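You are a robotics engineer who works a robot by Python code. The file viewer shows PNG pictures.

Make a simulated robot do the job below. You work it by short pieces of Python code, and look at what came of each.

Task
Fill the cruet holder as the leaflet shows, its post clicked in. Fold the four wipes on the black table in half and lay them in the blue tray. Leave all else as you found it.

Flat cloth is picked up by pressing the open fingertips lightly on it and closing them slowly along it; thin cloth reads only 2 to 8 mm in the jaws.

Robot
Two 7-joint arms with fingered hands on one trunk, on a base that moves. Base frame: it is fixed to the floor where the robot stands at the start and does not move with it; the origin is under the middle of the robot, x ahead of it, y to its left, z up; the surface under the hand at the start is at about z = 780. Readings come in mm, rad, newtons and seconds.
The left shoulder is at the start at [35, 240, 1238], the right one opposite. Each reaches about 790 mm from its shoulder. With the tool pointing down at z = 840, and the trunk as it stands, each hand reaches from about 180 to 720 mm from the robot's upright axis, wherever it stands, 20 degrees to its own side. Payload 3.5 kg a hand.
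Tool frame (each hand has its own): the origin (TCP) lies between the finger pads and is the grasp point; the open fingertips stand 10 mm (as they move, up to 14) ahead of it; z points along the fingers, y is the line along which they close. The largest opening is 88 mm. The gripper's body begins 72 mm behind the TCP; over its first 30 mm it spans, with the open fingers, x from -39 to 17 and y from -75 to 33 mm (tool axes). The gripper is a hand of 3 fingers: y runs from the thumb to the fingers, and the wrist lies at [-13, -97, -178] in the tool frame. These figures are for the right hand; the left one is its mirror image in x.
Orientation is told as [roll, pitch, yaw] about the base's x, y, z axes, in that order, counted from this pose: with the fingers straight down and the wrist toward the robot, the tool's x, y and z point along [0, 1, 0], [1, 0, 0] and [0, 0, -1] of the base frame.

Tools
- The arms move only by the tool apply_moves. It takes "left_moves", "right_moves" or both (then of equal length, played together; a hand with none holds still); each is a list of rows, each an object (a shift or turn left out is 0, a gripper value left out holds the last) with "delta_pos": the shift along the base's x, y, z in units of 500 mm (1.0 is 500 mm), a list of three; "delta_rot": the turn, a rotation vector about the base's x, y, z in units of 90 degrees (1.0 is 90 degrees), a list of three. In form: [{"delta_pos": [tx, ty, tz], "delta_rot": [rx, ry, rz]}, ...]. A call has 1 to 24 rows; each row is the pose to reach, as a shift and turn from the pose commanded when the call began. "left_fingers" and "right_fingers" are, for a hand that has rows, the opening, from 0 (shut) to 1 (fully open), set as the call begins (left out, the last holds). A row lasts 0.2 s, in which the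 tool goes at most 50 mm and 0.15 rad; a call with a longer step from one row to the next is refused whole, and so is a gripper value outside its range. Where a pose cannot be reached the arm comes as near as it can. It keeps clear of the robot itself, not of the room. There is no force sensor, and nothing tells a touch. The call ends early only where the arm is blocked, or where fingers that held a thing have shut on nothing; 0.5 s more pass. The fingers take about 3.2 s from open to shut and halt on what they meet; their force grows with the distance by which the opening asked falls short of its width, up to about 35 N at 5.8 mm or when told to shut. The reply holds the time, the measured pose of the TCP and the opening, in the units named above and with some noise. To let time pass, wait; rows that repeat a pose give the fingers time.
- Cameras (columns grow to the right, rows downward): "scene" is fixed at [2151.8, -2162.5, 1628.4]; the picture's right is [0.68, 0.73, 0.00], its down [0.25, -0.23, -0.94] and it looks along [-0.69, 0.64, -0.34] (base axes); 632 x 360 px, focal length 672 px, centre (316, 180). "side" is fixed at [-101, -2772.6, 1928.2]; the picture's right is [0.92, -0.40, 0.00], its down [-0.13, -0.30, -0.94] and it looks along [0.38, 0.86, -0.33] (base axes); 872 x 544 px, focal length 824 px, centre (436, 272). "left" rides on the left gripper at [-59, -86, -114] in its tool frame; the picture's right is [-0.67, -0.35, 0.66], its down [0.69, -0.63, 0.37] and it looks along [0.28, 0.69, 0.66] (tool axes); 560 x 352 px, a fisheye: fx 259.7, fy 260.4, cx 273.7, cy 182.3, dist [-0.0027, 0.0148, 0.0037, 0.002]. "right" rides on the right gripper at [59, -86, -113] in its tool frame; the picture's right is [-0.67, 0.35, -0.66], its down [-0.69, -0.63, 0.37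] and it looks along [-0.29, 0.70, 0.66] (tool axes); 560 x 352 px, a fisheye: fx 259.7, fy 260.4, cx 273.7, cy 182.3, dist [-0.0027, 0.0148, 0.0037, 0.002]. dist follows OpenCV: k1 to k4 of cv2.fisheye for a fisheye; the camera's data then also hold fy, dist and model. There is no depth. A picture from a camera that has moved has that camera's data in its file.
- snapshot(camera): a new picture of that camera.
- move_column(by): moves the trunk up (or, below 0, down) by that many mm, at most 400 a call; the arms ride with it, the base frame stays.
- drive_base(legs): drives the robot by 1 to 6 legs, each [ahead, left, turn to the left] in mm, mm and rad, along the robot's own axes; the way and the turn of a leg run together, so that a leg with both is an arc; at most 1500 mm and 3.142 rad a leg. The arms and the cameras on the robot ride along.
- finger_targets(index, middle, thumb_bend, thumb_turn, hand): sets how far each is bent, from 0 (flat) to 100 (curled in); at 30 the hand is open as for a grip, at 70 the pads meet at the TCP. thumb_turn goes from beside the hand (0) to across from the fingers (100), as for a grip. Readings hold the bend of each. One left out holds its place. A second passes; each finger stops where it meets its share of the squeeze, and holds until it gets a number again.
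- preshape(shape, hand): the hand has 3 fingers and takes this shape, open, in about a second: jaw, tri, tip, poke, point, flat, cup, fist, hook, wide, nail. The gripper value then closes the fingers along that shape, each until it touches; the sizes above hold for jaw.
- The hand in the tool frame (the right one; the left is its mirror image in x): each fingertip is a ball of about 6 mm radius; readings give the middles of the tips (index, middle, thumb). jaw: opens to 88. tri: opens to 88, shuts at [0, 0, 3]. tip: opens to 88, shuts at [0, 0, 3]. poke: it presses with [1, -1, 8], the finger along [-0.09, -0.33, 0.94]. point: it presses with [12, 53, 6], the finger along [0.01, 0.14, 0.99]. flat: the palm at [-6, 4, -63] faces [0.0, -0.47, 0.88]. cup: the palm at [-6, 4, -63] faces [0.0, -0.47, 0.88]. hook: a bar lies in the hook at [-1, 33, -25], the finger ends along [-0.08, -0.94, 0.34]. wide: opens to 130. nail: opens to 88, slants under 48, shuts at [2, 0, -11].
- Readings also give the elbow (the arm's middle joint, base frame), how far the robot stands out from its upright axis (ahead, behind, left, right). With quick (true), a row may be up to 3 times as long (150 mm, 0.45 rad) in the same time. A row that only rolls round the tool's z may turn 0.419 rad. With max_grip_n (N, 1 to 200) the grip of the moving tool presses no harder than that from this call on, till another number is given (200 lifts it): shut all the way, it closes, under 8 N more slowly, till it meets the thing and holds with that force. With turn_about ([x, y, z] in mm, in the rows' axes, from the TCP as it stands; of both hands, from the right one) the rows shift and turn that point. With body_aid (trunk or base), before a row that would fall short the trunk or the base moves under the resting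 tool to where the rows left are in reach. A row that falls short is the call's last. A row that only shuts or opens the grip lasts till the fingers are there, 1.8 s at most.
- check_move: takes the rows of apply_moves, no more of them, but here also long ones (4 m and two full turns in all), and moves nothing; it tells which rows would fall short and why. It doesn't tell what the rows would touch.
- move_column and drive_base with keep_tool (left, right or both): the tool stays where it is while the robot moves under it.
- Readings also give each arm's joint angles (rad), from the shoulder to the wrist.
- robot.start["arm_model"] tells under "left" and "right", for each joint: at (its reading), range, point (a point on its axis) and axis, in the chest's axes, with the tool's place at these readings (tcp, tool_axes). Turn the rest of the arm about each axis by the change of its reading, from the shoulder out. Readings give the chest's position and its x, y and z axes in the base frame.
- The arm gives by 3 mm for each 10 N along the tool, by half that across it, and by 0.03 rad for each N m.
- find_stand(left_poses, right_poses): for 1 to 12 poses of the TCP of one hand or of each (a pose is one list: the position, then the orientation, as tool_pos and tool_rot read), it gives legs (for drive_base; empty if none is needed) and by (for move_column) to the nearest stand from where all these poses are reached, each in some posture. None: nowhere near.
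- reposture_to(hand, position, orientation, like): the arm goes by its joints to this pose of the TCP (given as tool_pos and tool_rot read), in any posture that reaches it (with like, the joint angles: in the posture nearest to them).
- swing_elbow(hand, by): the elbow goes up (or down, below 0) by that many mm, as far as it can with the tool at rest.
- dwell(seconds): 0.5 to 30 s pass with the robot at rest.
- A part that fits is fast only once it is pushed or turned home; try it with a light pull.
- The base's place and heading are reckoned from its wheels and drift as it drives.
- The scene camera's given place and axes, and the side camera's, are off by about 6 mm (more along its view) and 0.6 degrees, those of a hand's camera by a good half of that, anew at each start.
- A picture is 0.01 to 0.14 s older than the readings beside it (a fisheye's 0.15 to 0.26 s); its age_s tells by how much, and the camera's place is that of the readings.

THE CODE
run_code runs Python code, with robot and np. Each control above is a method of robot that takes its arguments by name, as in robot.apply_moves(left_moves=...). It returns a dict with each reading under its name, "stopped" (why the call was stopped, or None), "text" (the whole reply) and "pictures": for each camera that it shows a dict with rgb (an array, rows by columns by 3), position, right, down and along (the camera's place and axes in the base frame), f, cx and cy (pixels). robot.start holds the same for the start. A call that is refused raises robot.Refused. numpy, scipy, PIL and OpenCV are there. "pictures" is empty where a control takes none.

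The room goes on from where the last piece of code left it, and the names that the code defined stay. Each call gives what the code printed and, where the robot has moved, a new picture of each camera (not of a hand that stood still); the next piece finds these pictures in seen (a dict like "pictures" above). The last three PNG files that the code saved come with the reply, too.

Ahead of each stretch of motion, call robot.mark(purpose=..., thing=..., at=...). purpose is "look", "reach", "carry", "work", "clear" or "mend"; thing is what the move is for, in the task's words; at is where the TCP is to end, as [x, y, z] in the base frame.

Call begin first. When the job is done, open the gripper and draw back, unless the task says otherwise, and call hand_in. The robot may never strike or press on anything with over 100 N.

Request:
begin()

```text
The code runs in /workdir/runs/start0.
clock: 0.0
left_tool_pos: [402.9, -42.3, 909.1]
left_tool_rot: [0.003, 0.002, 0.002]
left_width: 87.6
left_shape: jaw
left_bend: [30.0, 30.0, 30.0, 97.0]
left_fingertips: [[-5.5, 48.9, 2.0], [9.0, 49.5, 2.9], [-0.5, -50.0, 1.3]]
left_joint angles: [0.424, -0.103, -0.733, 1.806, 0.389, -2.082, 1.487]
left_elbow: [150.0, 180.0, 965.0]
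right_tool_pos: [334.7, -428.8, 1030.9]
right_tool_rot: [0.002, 0.002, 0.0]
right_width: 87.6
right_shape: jaw
right_bend: [30.0, 30.0, 30.0, 97.0]
right_fingertips: [[4.4, 49.0, 1.7], [-9.1, 49.8, 3.0], [0.0, -50.3, 0.7]]
right_joint angles: [0.033, 2.34, -0.642, 2.311, 0.529, -0.215, 1.758]
right_elbow: [57.0, -468.0, 1433.0]
trunk travel left (down, up): [-313.0, 141.0]
robot x, y, heading: [-3.6, -2.2, -0.003]
stands out: [470.0, 230.0, 300.0, 540.0]
chest position: [-11.9, -2.1, 1237.9]
chest axes: [[0.9984, 0.0001, -0.0558], [0.0, 1.0, 0.0017], [0.0558, -0.0017, 0.9984]]
at 0 s; pictures: scene, right, left, side
```

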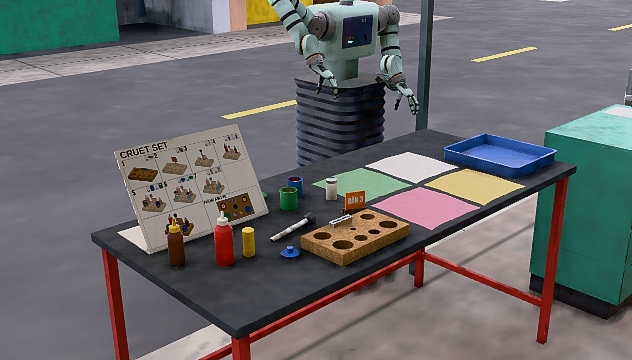

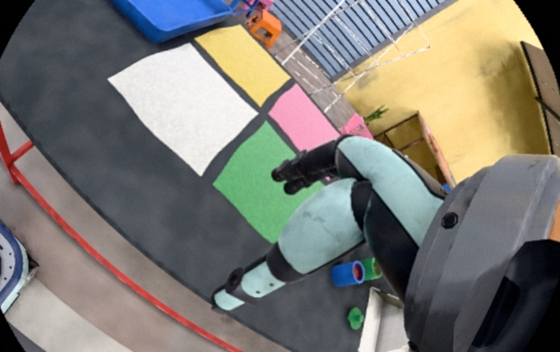

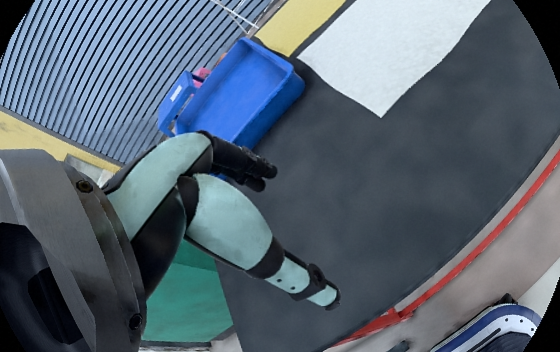

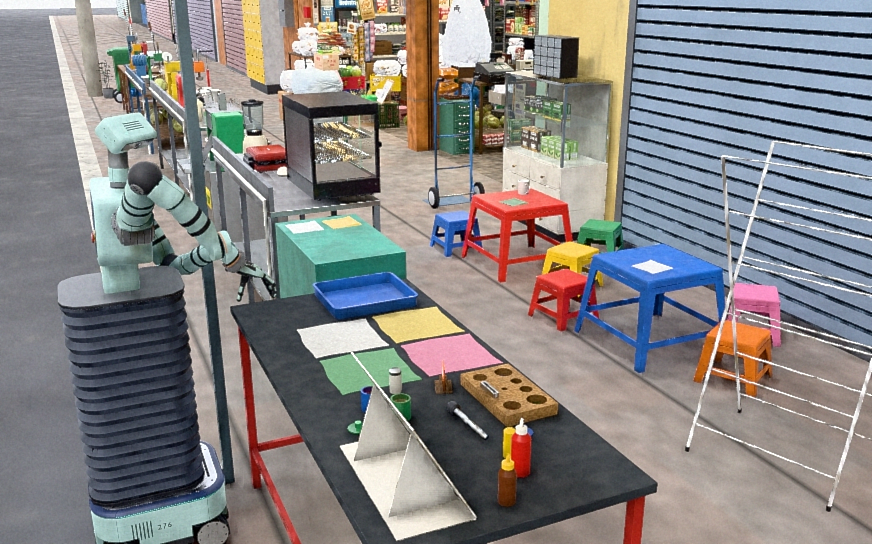

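```python
from PIL import Image
import cv2, os, json
print(robot.start.keys())
P=robot.start['pictures']
for k,v in P.items():
    print(k,{a:(b if a!='rgb' else b.shape) for a,b in v.items()})
def crop(rgb,box,s,name):
    im=Image.fromarray(rgb).crop(box)
    im=im.resize((int(im.width*s),int(im.height*s)),Image.LANCZOS)
    im.save(name)
crop(P['scene']['rgb'],(105,115,285,275),6,'a.png')
crop(P['scene']['rgb'],(240,160,420,280),6,'b.png')
crop(P['side']['rgb'],(320,340,580,544),4,'c.png')
print(robot.start['arm_model'])
print([m for m in dir(robot) if not m.startswith('_')])
```

```text
dict_keys(['stopped', 'text', 'clock', 'left_tool_pos', 'left_tool_rot', 'left_width', 'left_shape', 'left_bend', 'left_fingertips', 'left_joint angles', 'left_elbow', 'right_tool_pos', 'right_tool_rot', 'right_width', 'right_shape', 'right_bend', 'right_fingertips', 'right_joint angles', 'right_elbow', 'trunk travel left (down, up)', 'robot x, y, heading', 'stands out', 'chest position', 'chest axes', 'pictures', 'arm_model'])
scene {'position': array([ 2151.8, -2162.5,  1628.4]), 'right': array([0.6787, 0.7345, 0.    ]), 'down': array([ 0.2529, -0.2337, -0.9388]), 'along': array([-0.6895,  0.6371, -0.3444]), 'f': 671.8, 'cx': 316.0, 'cy': 180.0, 'age_s': 0.028, 'rgb': (360, 632, 3)}
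right {'position': array([ 249.6, -371.2, 1144.5]), 'right': array([ 0.3478, -0.6705,  0.6553]), 'down': array([-0.6301, -0.6848, -0.3662]), 'along': array([ 0.6943, -0.2855, -0.6607]), 'f': 259.7, 'cx': 273.7, 'cy': 182.3, 'fy': 260.4, 'dist': array([-0.0027,  0.0148,  0.0037,  0.002 ]), 'model': 'fisheye', 'age_s': 0.222, 'rgb': (352, 560, 3)}
left {'position': array([ 317.2,  -99.7, 1022.7]), 'right': array([-0.349 , -0.6679, -0.6574]), 'down': array([-0.6297,  0.6866, -0.3633]), 'along': array([ 0.694 ,  0.2873, -0.6602]), 'f': 259.7, 'cx': 273.7, 'cy': 182.3, 'fy': 260.4, 'dist': array([-0.0027,  0.0148,  0.0037,  0.002 ]), 'model': 'fisheye', 'age_s': 0.224, 'rgb': (352, 560, 3)}
side {'position': array([ -101. , -2772.6,  1928.2]), 'right': array([ 0.9172, -0.3985,  0.    ]), 'down': array([-0.1325, -0.3048, -0.9431]), 'along': array([ 0.3759,  0.865 , -0.3324]), 'f': 824.1, 'cx': 436.0, 'cy': 272.0, 'age_s': 0.023, 'rgb': (544, 872, 3)}
{'left': {'at': [0.42412, -0.1035, -0.73269, 1.80589, 0.38991, -2.08305, 1.48702], 'range': [[-1.15192, 2.96706], [-0.40143, 2.56563], [-2.56563, 2.56563], [0.03491, 2.51327], [-2.86234, 2.86234], [-2.86234, 2.86234], [-3.00197, 3.00197]], 'point': [[38.4, 175.1, 0.8], [46.6, 242.0, 2.4], [80.9, 230.4, -80.4], [177.3, 181.6, -263.6], [234.3, 109.1, -237.2], [324.7, -26.6, -131.2], [360.2, -26.5, -173.2]], 'axis': [[0.0003, -0.9558, -0.2939], [0.9109, -0.121, 0.3946], [-0.3797, 0.129, 0.9161], [-0.7296, -0.6506, -0.2107], [-0.4647, 0.6977, -0.5452], [-0.9819, -0.0735, -0.1744], [-0.6451, -0.0008, 0.7641]], 'slides': [False, False, False, False, False, False, False], 'tcp': [431.3, -39.1, -303.4], 'tool_axes': [[-0.001, 1.0, 0.0001], [0.9985, 0.001, 0.0553], [0.0553, 0.0002, -0.9985]]}, 'right': {'at': [0.03403, 2.34084, -0.64193, 2.31064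, 0.52866, -0.21415, 1.75685], 'range': [[-1.15192, 2.96706], [-0.40143, 2.56563], [-2.56563, 2.56563], [0.03491, 2.51327], [-2.86234, 2.86234], [-2.86234, 2.86234], [-3.00197, 3.00197]], 'point': [[38.3, -170.9, 1.4], [39.0, -238.3, 1.5], [37.5, -303.0, 64.5], [57.7, -465.9, 199.9], [129.7, -472.7, 136.8], [249.4, -437.5, -12.3], [285.0, -437.6, -54.3]], 'axis': [[-0.0005, -0.9548, 0.2972], [-0.9994, -0.01, -0.0338], [-0.0164, -0.7168, 0.6971], [0.5734, 0.5644, 0.5939], [0.616, 0.1808, -0.7667], [0.9727, 0.1607, 0.1671], [0.6457, -0.0019, -0.7636]], 'slides': [False, False, False, False, False, False, False], 'tcp': [356.1, -425.2, -184.4], 'tool_axes': [[0.0, 1.0, -0.0025], [0.9984, 0.0002, 0.0561], [0.0561, -0.0025, -0.9984]]}}
['Refused', 'start']
at 0 s; pictures: a.png, b.png, c.png
```

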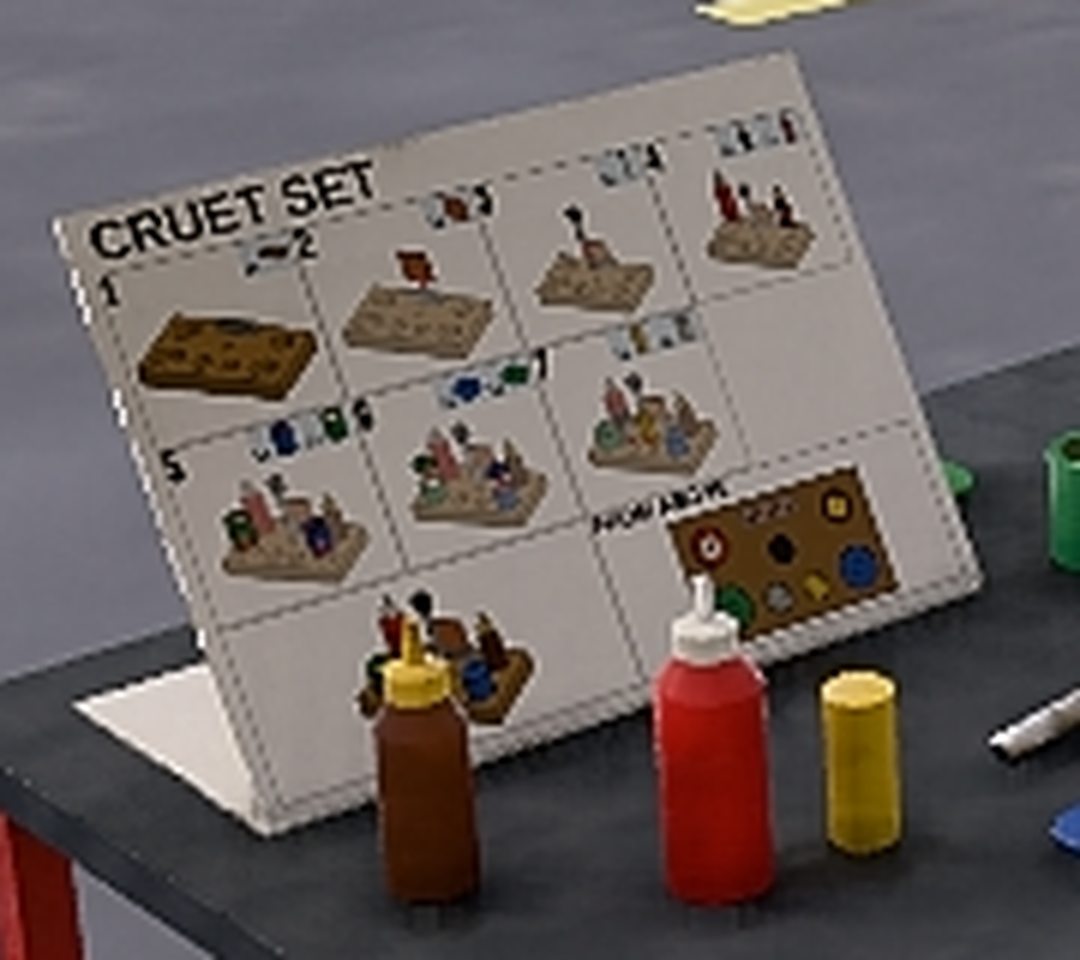

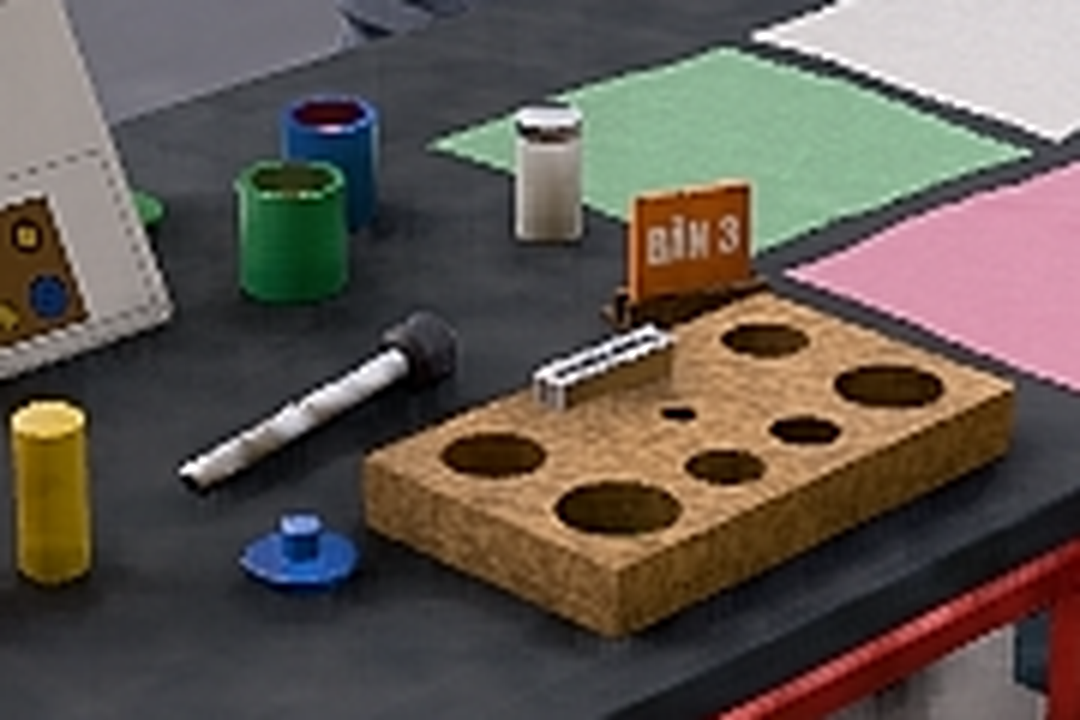

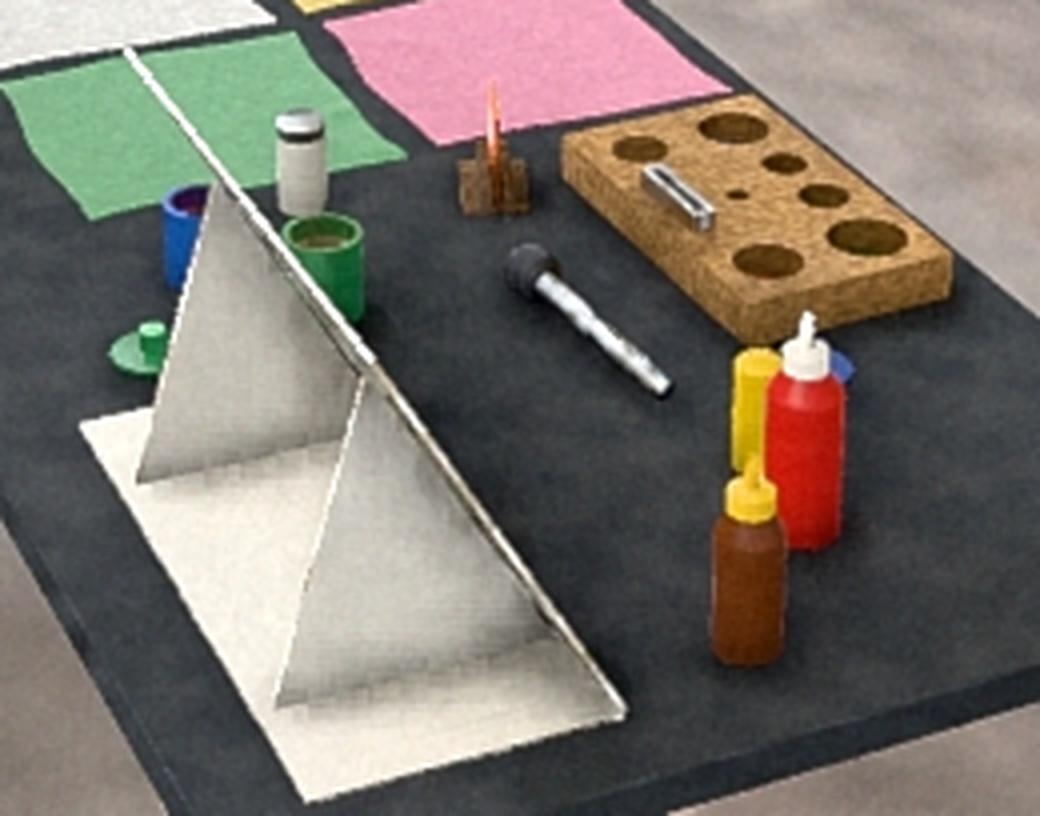

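```python
from scipy.spatial.transform import Rotation as Rot
def avg(cam,n=12):
    L=[]
    for i in range(n):
        r=robot.snapshot(camera=cam); p=r['pictures'][cam]; L.append(p['rgb'].astype(float))
    q=dict(p); q['rgb']=np.clip(np.mean(L,0),0,255).astype(np.uint8); q['std']=np.std(L,0).mean()
    return q
S=avg('scene'); D=avg('side')
print(S['std'],D['std'])
def ray(p,u,v):
    if p.get('model')=='fisheye':
        K=np.array([[p['f'],0,p['cx']],[0,p['fy'],p['cy']],[0,0,1.]])
        x=(u-p['cx'])/p['f']; y=(v-p['cy'])/p['fy']; td=np.hypot(x,y); t=td
        k=p['dist']
        for i in range(20):
            t=td/(1+k[0]*t**2+k[1]*t**4+k[2]*t**6+k[3]*t**8)
        s=np.sin(t)/max(td,1e-9)
        d=np.array([x*s,y*s,np.cos(t)])
    else:
        d=np.array([(u-p['cx'])/p['f'],(v-p['cy'])/p['f'],1.])
    w=d[0]*np.array(p['right'])+d[1]*np.array(p['down'])+d[2]*np.array(p['along'])
    return np.array(p['position'],float),w/np.linalg.norm(w)
def onz(p,u,v,z):
    o,d=ray(p,u,v); return o+d*(z-o[2])/d[2]
def proj(p,X):
    X=np.atleast_2d(np.array(X,float))-np.array(p['position'])
    x=X@np.array(p['right']);y=X@np.array(p['down']);z=X@np.array(p['along'])
    if p.get('model')=='fisheye':
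        r=np.hypot(x,y); t=np.arctan2(r,z); k=p['dist']
        td=t*(1+k[0]*t**2+k[1]*t**4+k[2]*t**6+k[3]*t**8)
        o=np.stack([p['cx']+p['f']*td*x/np.maximum(r,1e-9),p['cy']+p['fy']*td*y/np.maximum(r,1e-9)],1)
    else:
        o=np.stack([p['cx']+p['f']*x/z,p['cy']+p['f']*y/z],1)
    return o if len(o)>1 else o[0]
def tri(*obs):
    A=np.zeros((3,3));b=np.zeros(3);R=[]
    for p,u,v in obs:
        o,d=ray(p,u,v);M=np.eye(3)-np.outer(d,d);A+=M;b+=M@o;R.append((o,d))
    X=np.linalg.solve(A,b)
    return X,[float(np.linalg.norm(np.cross(X-o,d))) for o,d in R]
from PIL import ImageDraw
def zoom(p,box,s,name,grid=10,pts=None):
    rgb=p['rgb'] if isinstance(p,dict) else p
    im=Image.fromarray(rgb).crop(box)
    im=im.resize((int(im.width*s),int(im.height*s)),Image.BICUBIC)
    d=ImageDraw.Draw(im)
    if grid:
        for u in range((box[0]//grid+1)*grid,box[2],grid):
            x=(u-box[0]+.5)*s; d.line([(x,0),(x,6)],fill=(255,255,0)); d.text((x+2,6),str(u),fill=(255,255,0))
        for v in range((box[1]//grid+1)*grid,box[3],grid):
            y=(v-box[1]+.5)*s; d.line([(0,y),(6,y)],fill=(255,255,0)); d.text((8,y-5),str(v),fill=(255,255,0))
    if pts is not None:
        for q in np.atleast_2d(pts):
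            x=(q[0]-box[0]+.5)*s;y=(q[1]-box[1]+.5)*s
            d.ellipse([x-1.5,y-1.5,x+1.5,y+1.5],fill=(255,0,255))
    im.save(name)
np.set_printoptions(precision=1,suppress=True,linewidth=150)
zoom(S,(110,120,275,260),8,'a.png')
zoom(S,(240,160,420,280),7,'b.png')
zoom(D,(320,340,580,544),5,'c.png')
```

```text
0.7089807959040945 2.489074373675405
at 0 s; pictures: a.png, b.png, c.png
```

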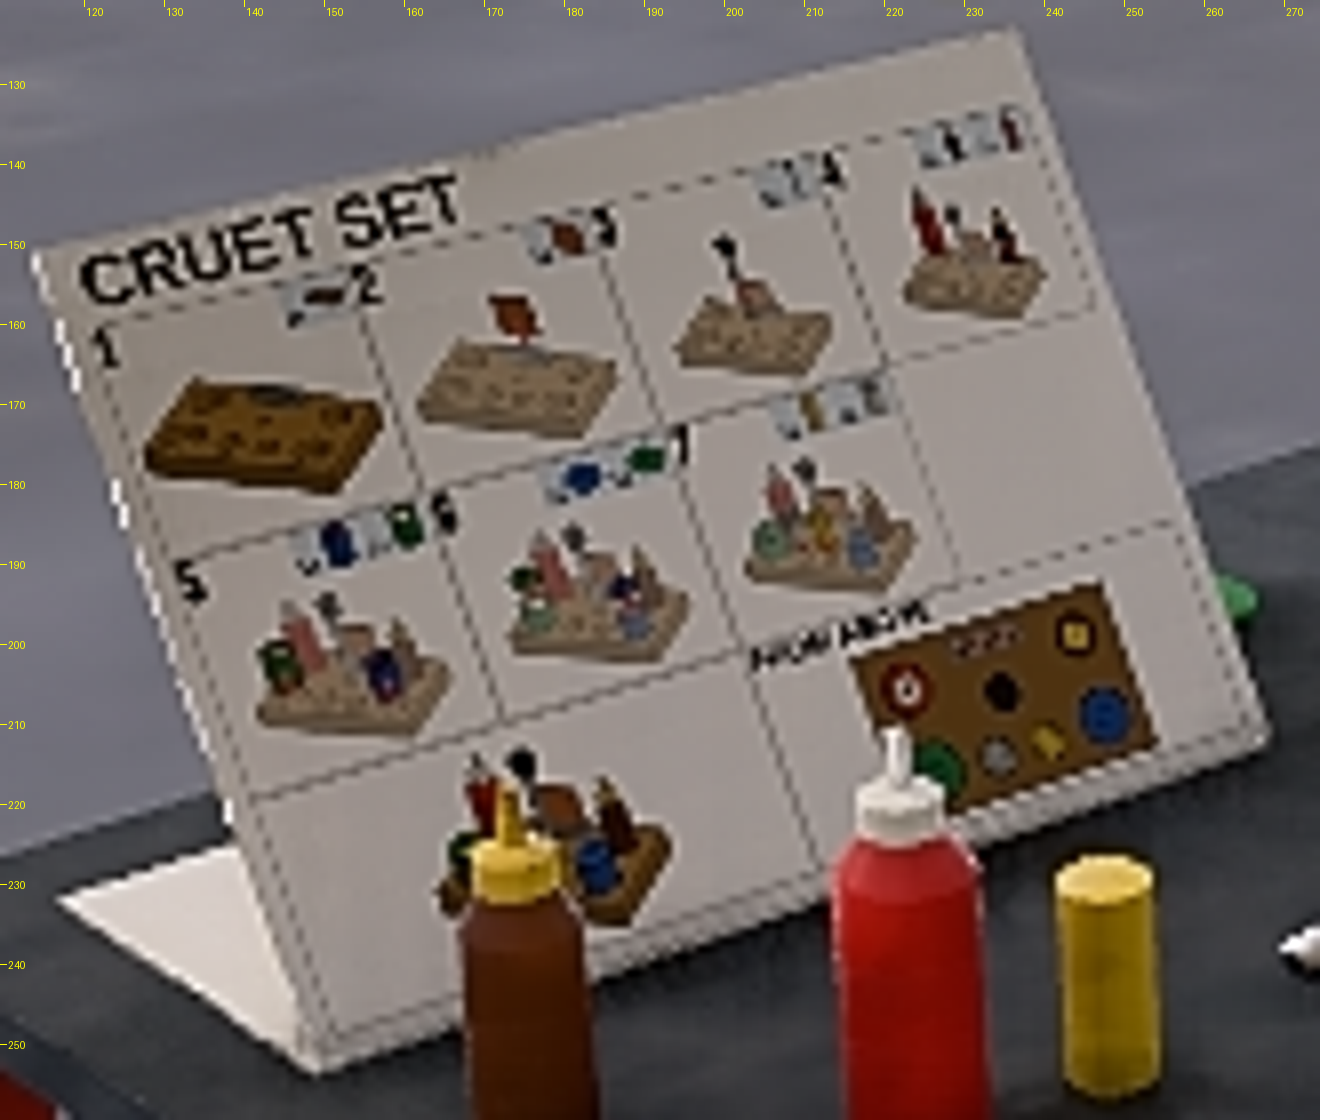

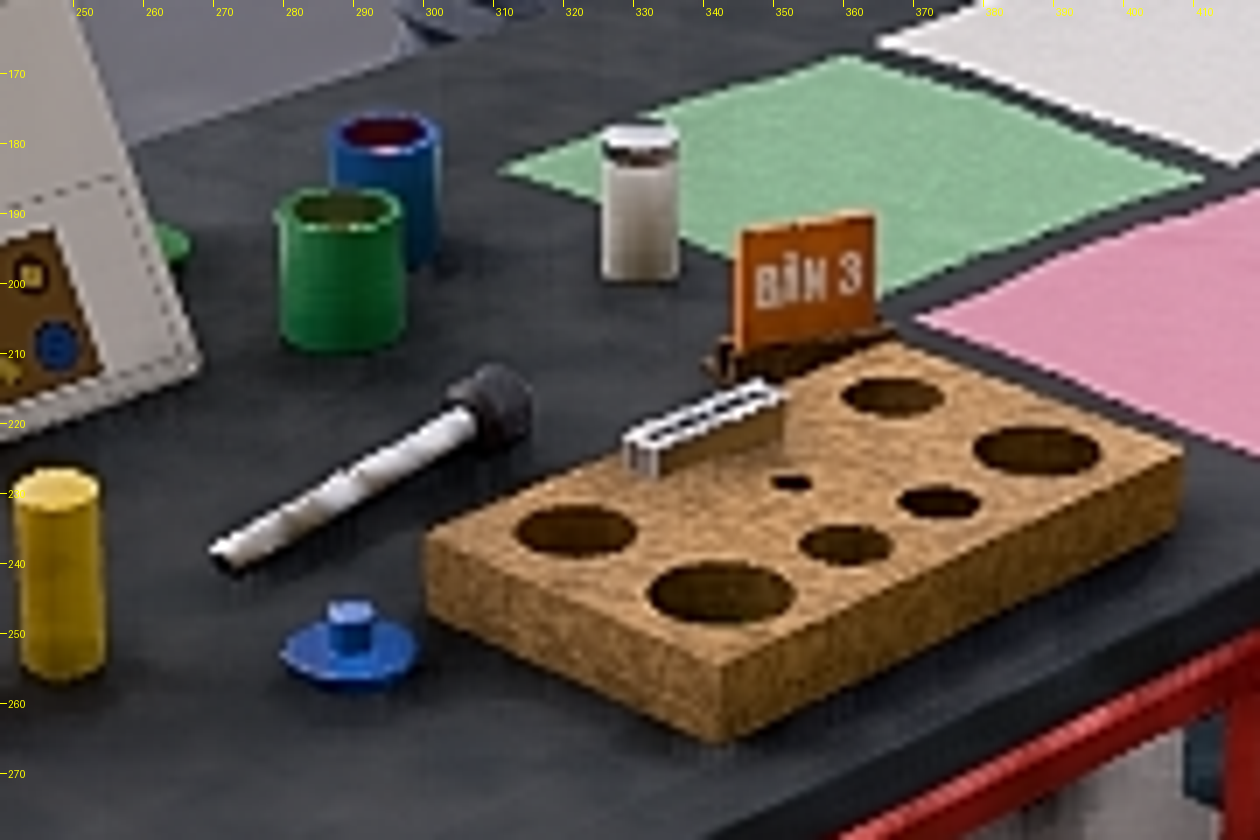

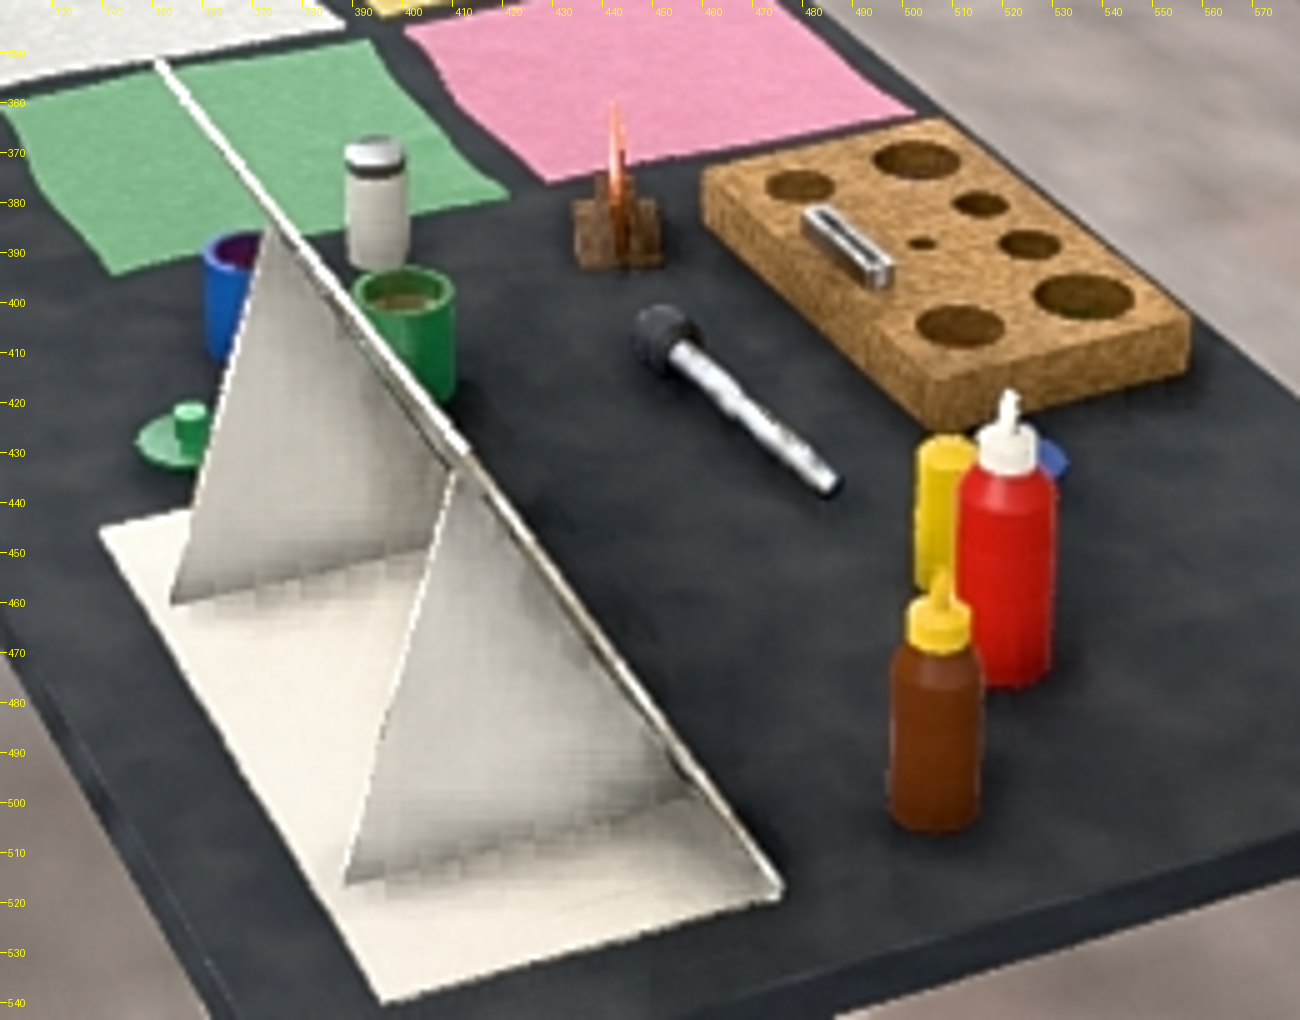

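```python
def s2(x,y): return (240+x/7-.5,160+y/7-.5)
def s1(x,y): return (110+x/8-.5,120+y/8-.5)
def d1(x,y): return (320+x/5-.5,340+y/5-.5)
pairs={
'holder_nearx_-y':(s2(424,538),d1(935,378)),
'holder_farx_-y':(s2(718,664),d1(1189,316)),
'holder_farx_+y':(s2(1184,450),d1(940,117)),
'holder_nearx_+y':(s2(895,338),d1(701,171)),
'holder_bot':(s2(718,745),d1(1187,370)),
'h_red':(s2(576,531),d1(960,326)),
'h_green':(s2(721,592),d1(1084,297)),
'h_salt':(s2(846,545),d1(1029,244)),
'h_yel':(s2(939,501),d1(980,204)),
'h_blue':(s2(1037,451),d1(917,160)),
'h_brown':(s2(893,397),d1(800,186)),
'h_post':(s2(791,483),d1(922,244)),
'salt_top':(s2(640,133),d1(375,148)),
'green_top':(s2(341,209),d1(404,288)),
'blue_top':(s2(385,132),d1(250,250)),
'knob':(s2(490,405),d1(668,338)),
'post_tip':(s2(222,560),d1(831,487)),
'yel_top':(s2(57,488),d1(947,450)),
'red_tip':(s1(896,728),d1(1010,392)),
'brown_tip':(s1(508,790),d1(944,570)),
'leaf_bl':(s1(318,1073),d1(783,895)),
'leaf_tl':(s1(33,252),d1(465,450)),
'leaf_tr':(s1(1015,28),d1(158,62)),
'leaf_back':(s1(57,900),d1(383,1003)),
'green_c1':(s2(497,171),d1(113,275)),
'green_c2':(s2(850,55),d1(0,108)),
'green_c3':(s2(1208,178),d1(370,40)),
'pink_c1':(s2(912,319),d1(547,183)),
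'card_t1':(s2(738,231),d1(620,150)),
'card_t2':(s2(875,212),d1(614,102)),
'slot1':(s2(640,440),d1(880,268)),
'slot2':(s2(770,388),d1(818,211)),
}
for k,(a,b) in pairs.items():
    X,e=tri((S,*a),(D,*b)); print(k,X,np.round(e,1))
zoom(S,(300,120,590,250),4.5,'a.png')
zoom(D,(220,260,520,400),4.5,'b.png')
```

```text
holder_nearx_-y [  861.2 -1033.8   825.8] [5.5 5.5]
holder_farx_-y [ 1023.4 -1029.1   826.8] [6. 6.]
holder_farx_+y [1016.7 -749.1  827.7] [6.9 6.9]
holder_nearx_+y [ 853.  -751.2  826.7] [9.1 9.1]
holder_bot [ 1024.  -1029.1   792.8] [6.1 6.1]
h_red [ 901.1 -988.   827. ] [6.5 6.5]
h_green [ 981.2 -985.8  827.2] [6.7 6.7]
h_salt [ 984.1 -918.2  827.2] [6.4 6.4]
h_yel [ 982.5 -862.3  827.9] [7. 7.]
h_blue [ 976.1 -795.4  827.7] [7.2 7.2]
h_brown [ 896.4 -797.8  827.6] [7.3 7.3]
h_post [ 928.  -892.4  827.2] [6.9 6.9]
salt_top [ 657.5 -718.4  863.9] [7.6 7.6]
green_top [ 617.2 -869.1  853.7] [7.3 7.3]
blue_top [ 555.1 -789.   853.4] [8.7 8.7]
knob [ 759.7 -907.3  811.8] [8.2 8.2]
post_tip [  779.2 -1072.3   799.5] [6. 6.]
yel_top [  796.  -1166.3   867.1] [5.2 5.2]
red_tip [  787.2 -1242.2   941.3] [5.1 5.1]
brown_tip [  700.3 -1337.8   919.2] [5.6 5.6]
leaf_bl [  606.2 -1367.2   791.1] [5.9 5.9]
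leaf_tl [  455.1 -1366.8  1053.9] [5.6 5.6]
leaf_tr [ 457.6 -946.2 1054.2] [8.3 8.3]
leaf_back [  413.6 -1366.4   791.4] [6.3 6.3]
green_c1 [ 508.2 -674.3  791.7] [8.6 8.6]
green_c2 [ 511.5 -421.9  791.9] [11.8 11.8]
green_c3 [ 763.3 -426.2  793.5] [10. 10.]
pink_c1 [ 787.7 -668.6  793.5] [8.8 8.8]
card_t1 [ 786.  -782.3  867.1] [8.4 8.4]
card_t2 [ 810.  -719.6  866.2] [8.7 8.7]
slot1 [ 879.5 -932.3  841.9] [7.7 7.7]
slot2 [ 878.9 -855.7  842.4] [8. 8.]
at 0 s; pictures: a.png, b.png
```

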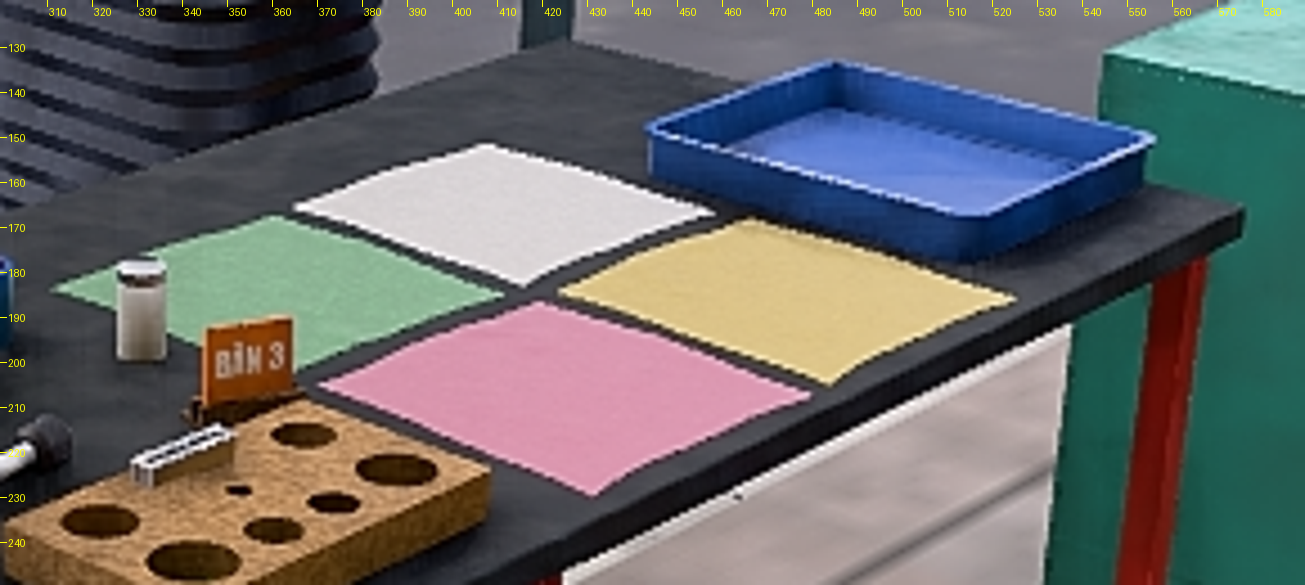

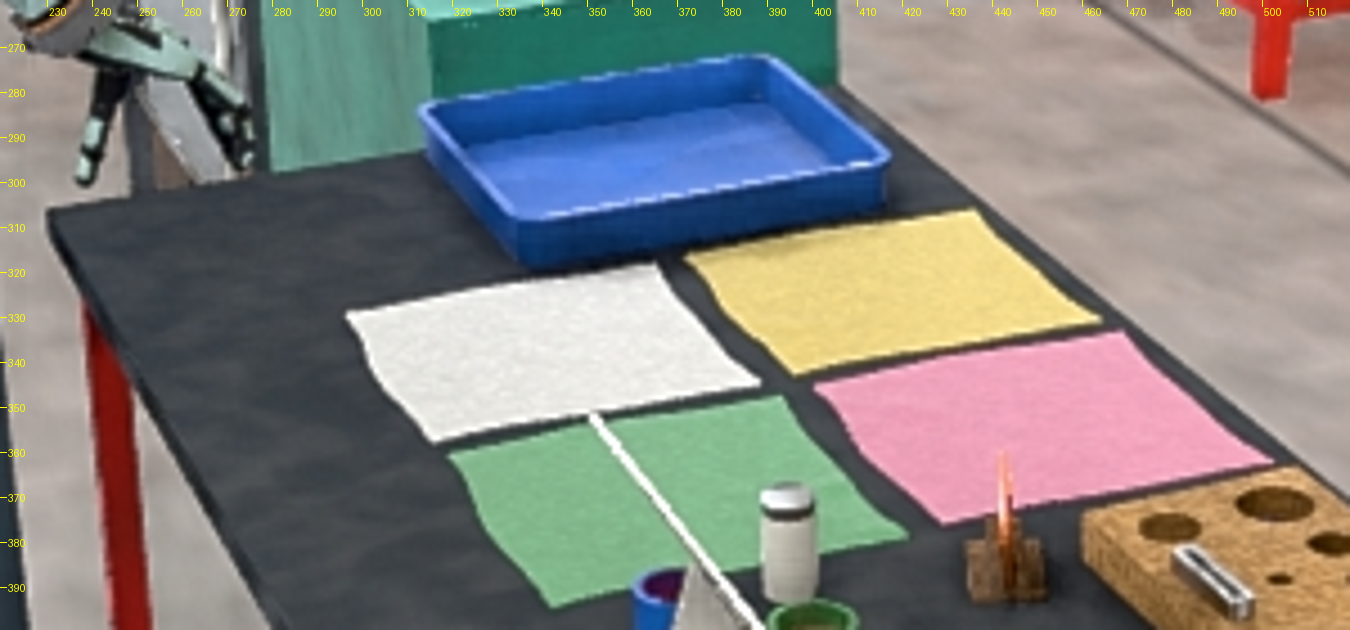

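```python
R0=avg('right',6); L0=avg('left',6)
zoom(R0,(80,0,400,340),3.5,'a.png',grid=20)
zoom(L0,(140,0,520,200),3.5,'b.png',grid=20)
zoom(S,(260,0,460,140),6,'c.png')
```

```text
at 0 s; pictures: a.png, b.png, c.png
```

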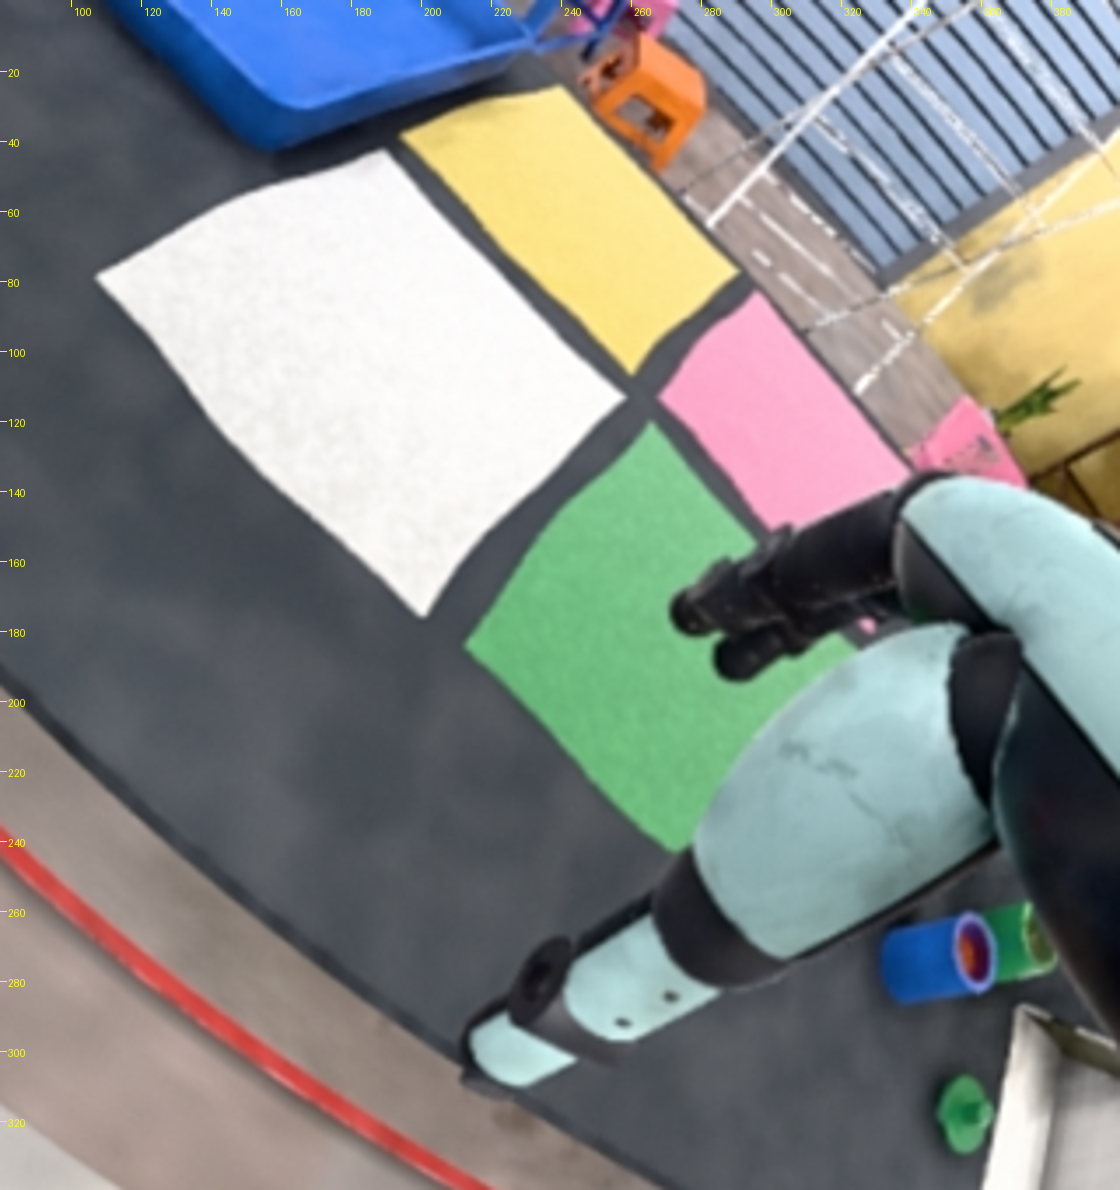

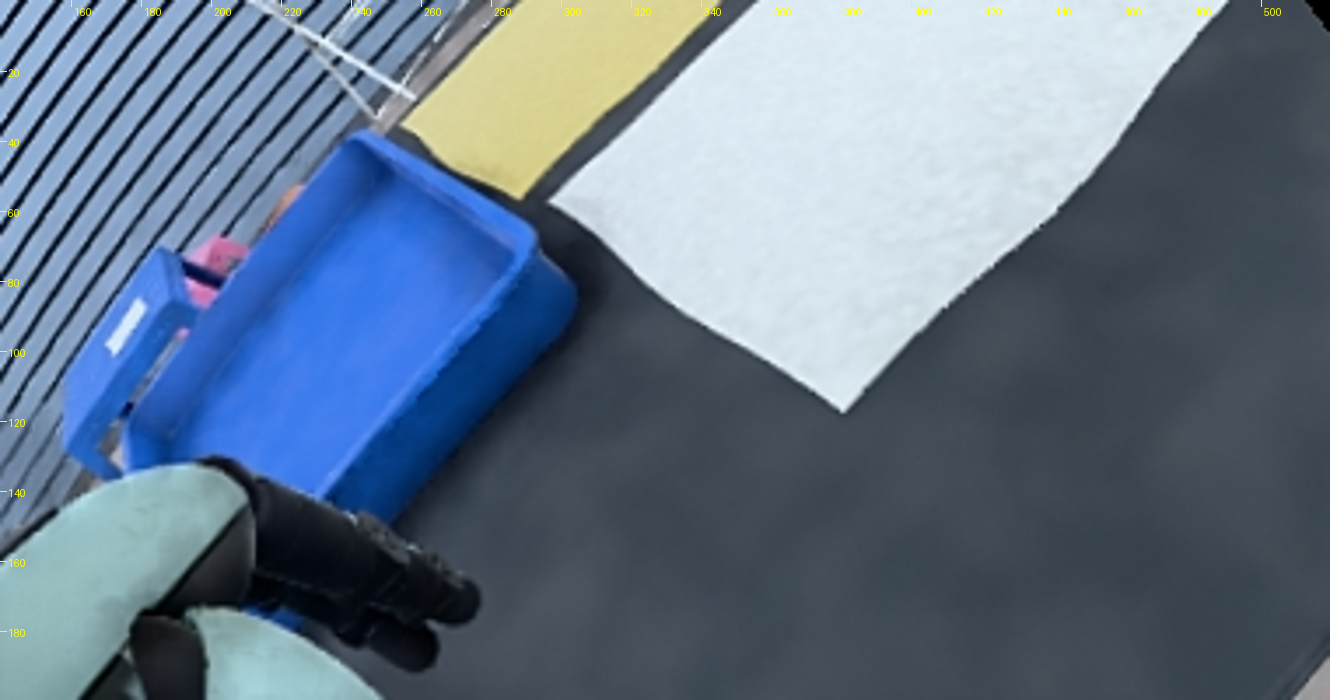

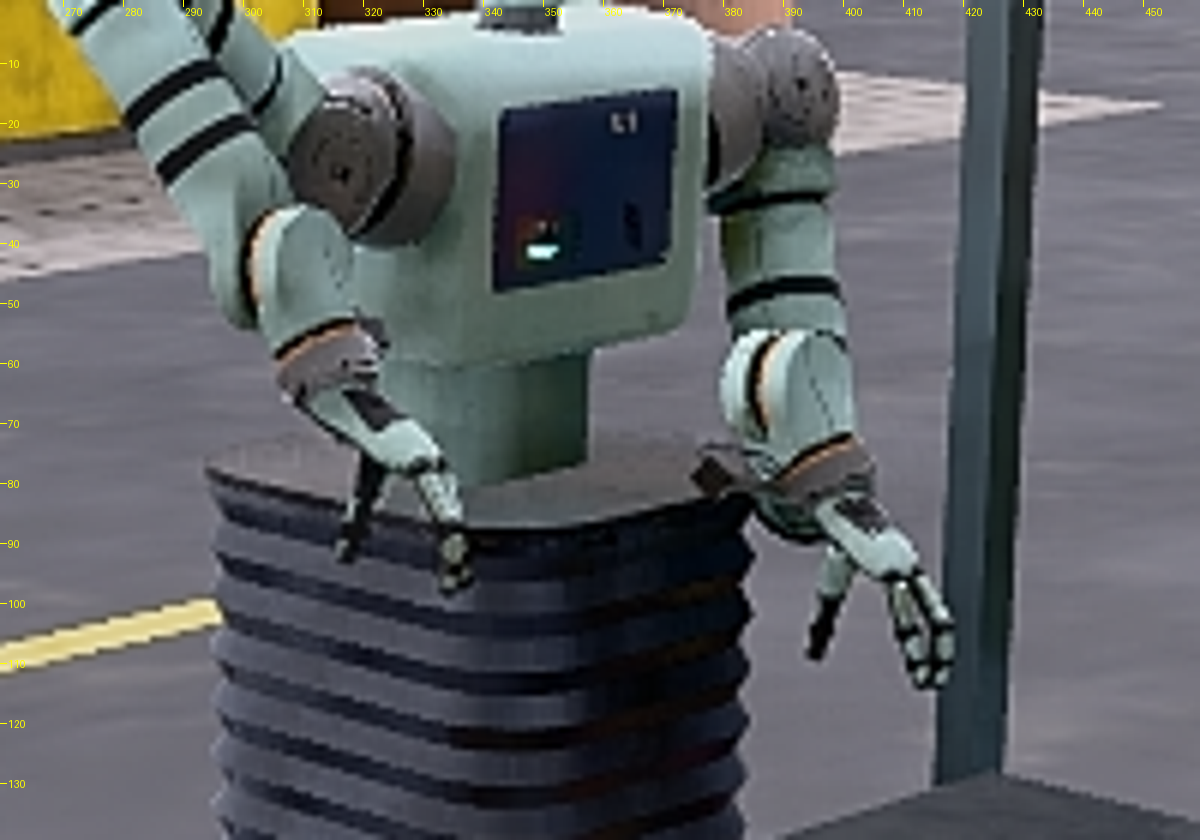

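```python
zoom(S,(0,0,632,360),2.4,'a.png',grid=20)
zoom(D,(0,100,500,544),2.8,'b.png',grid=20)
zoom(D,(400,150,872,544),3,'c.png',grid=20)
```

```text
at 0 s; pictures: a.png, b.png, c.png
```

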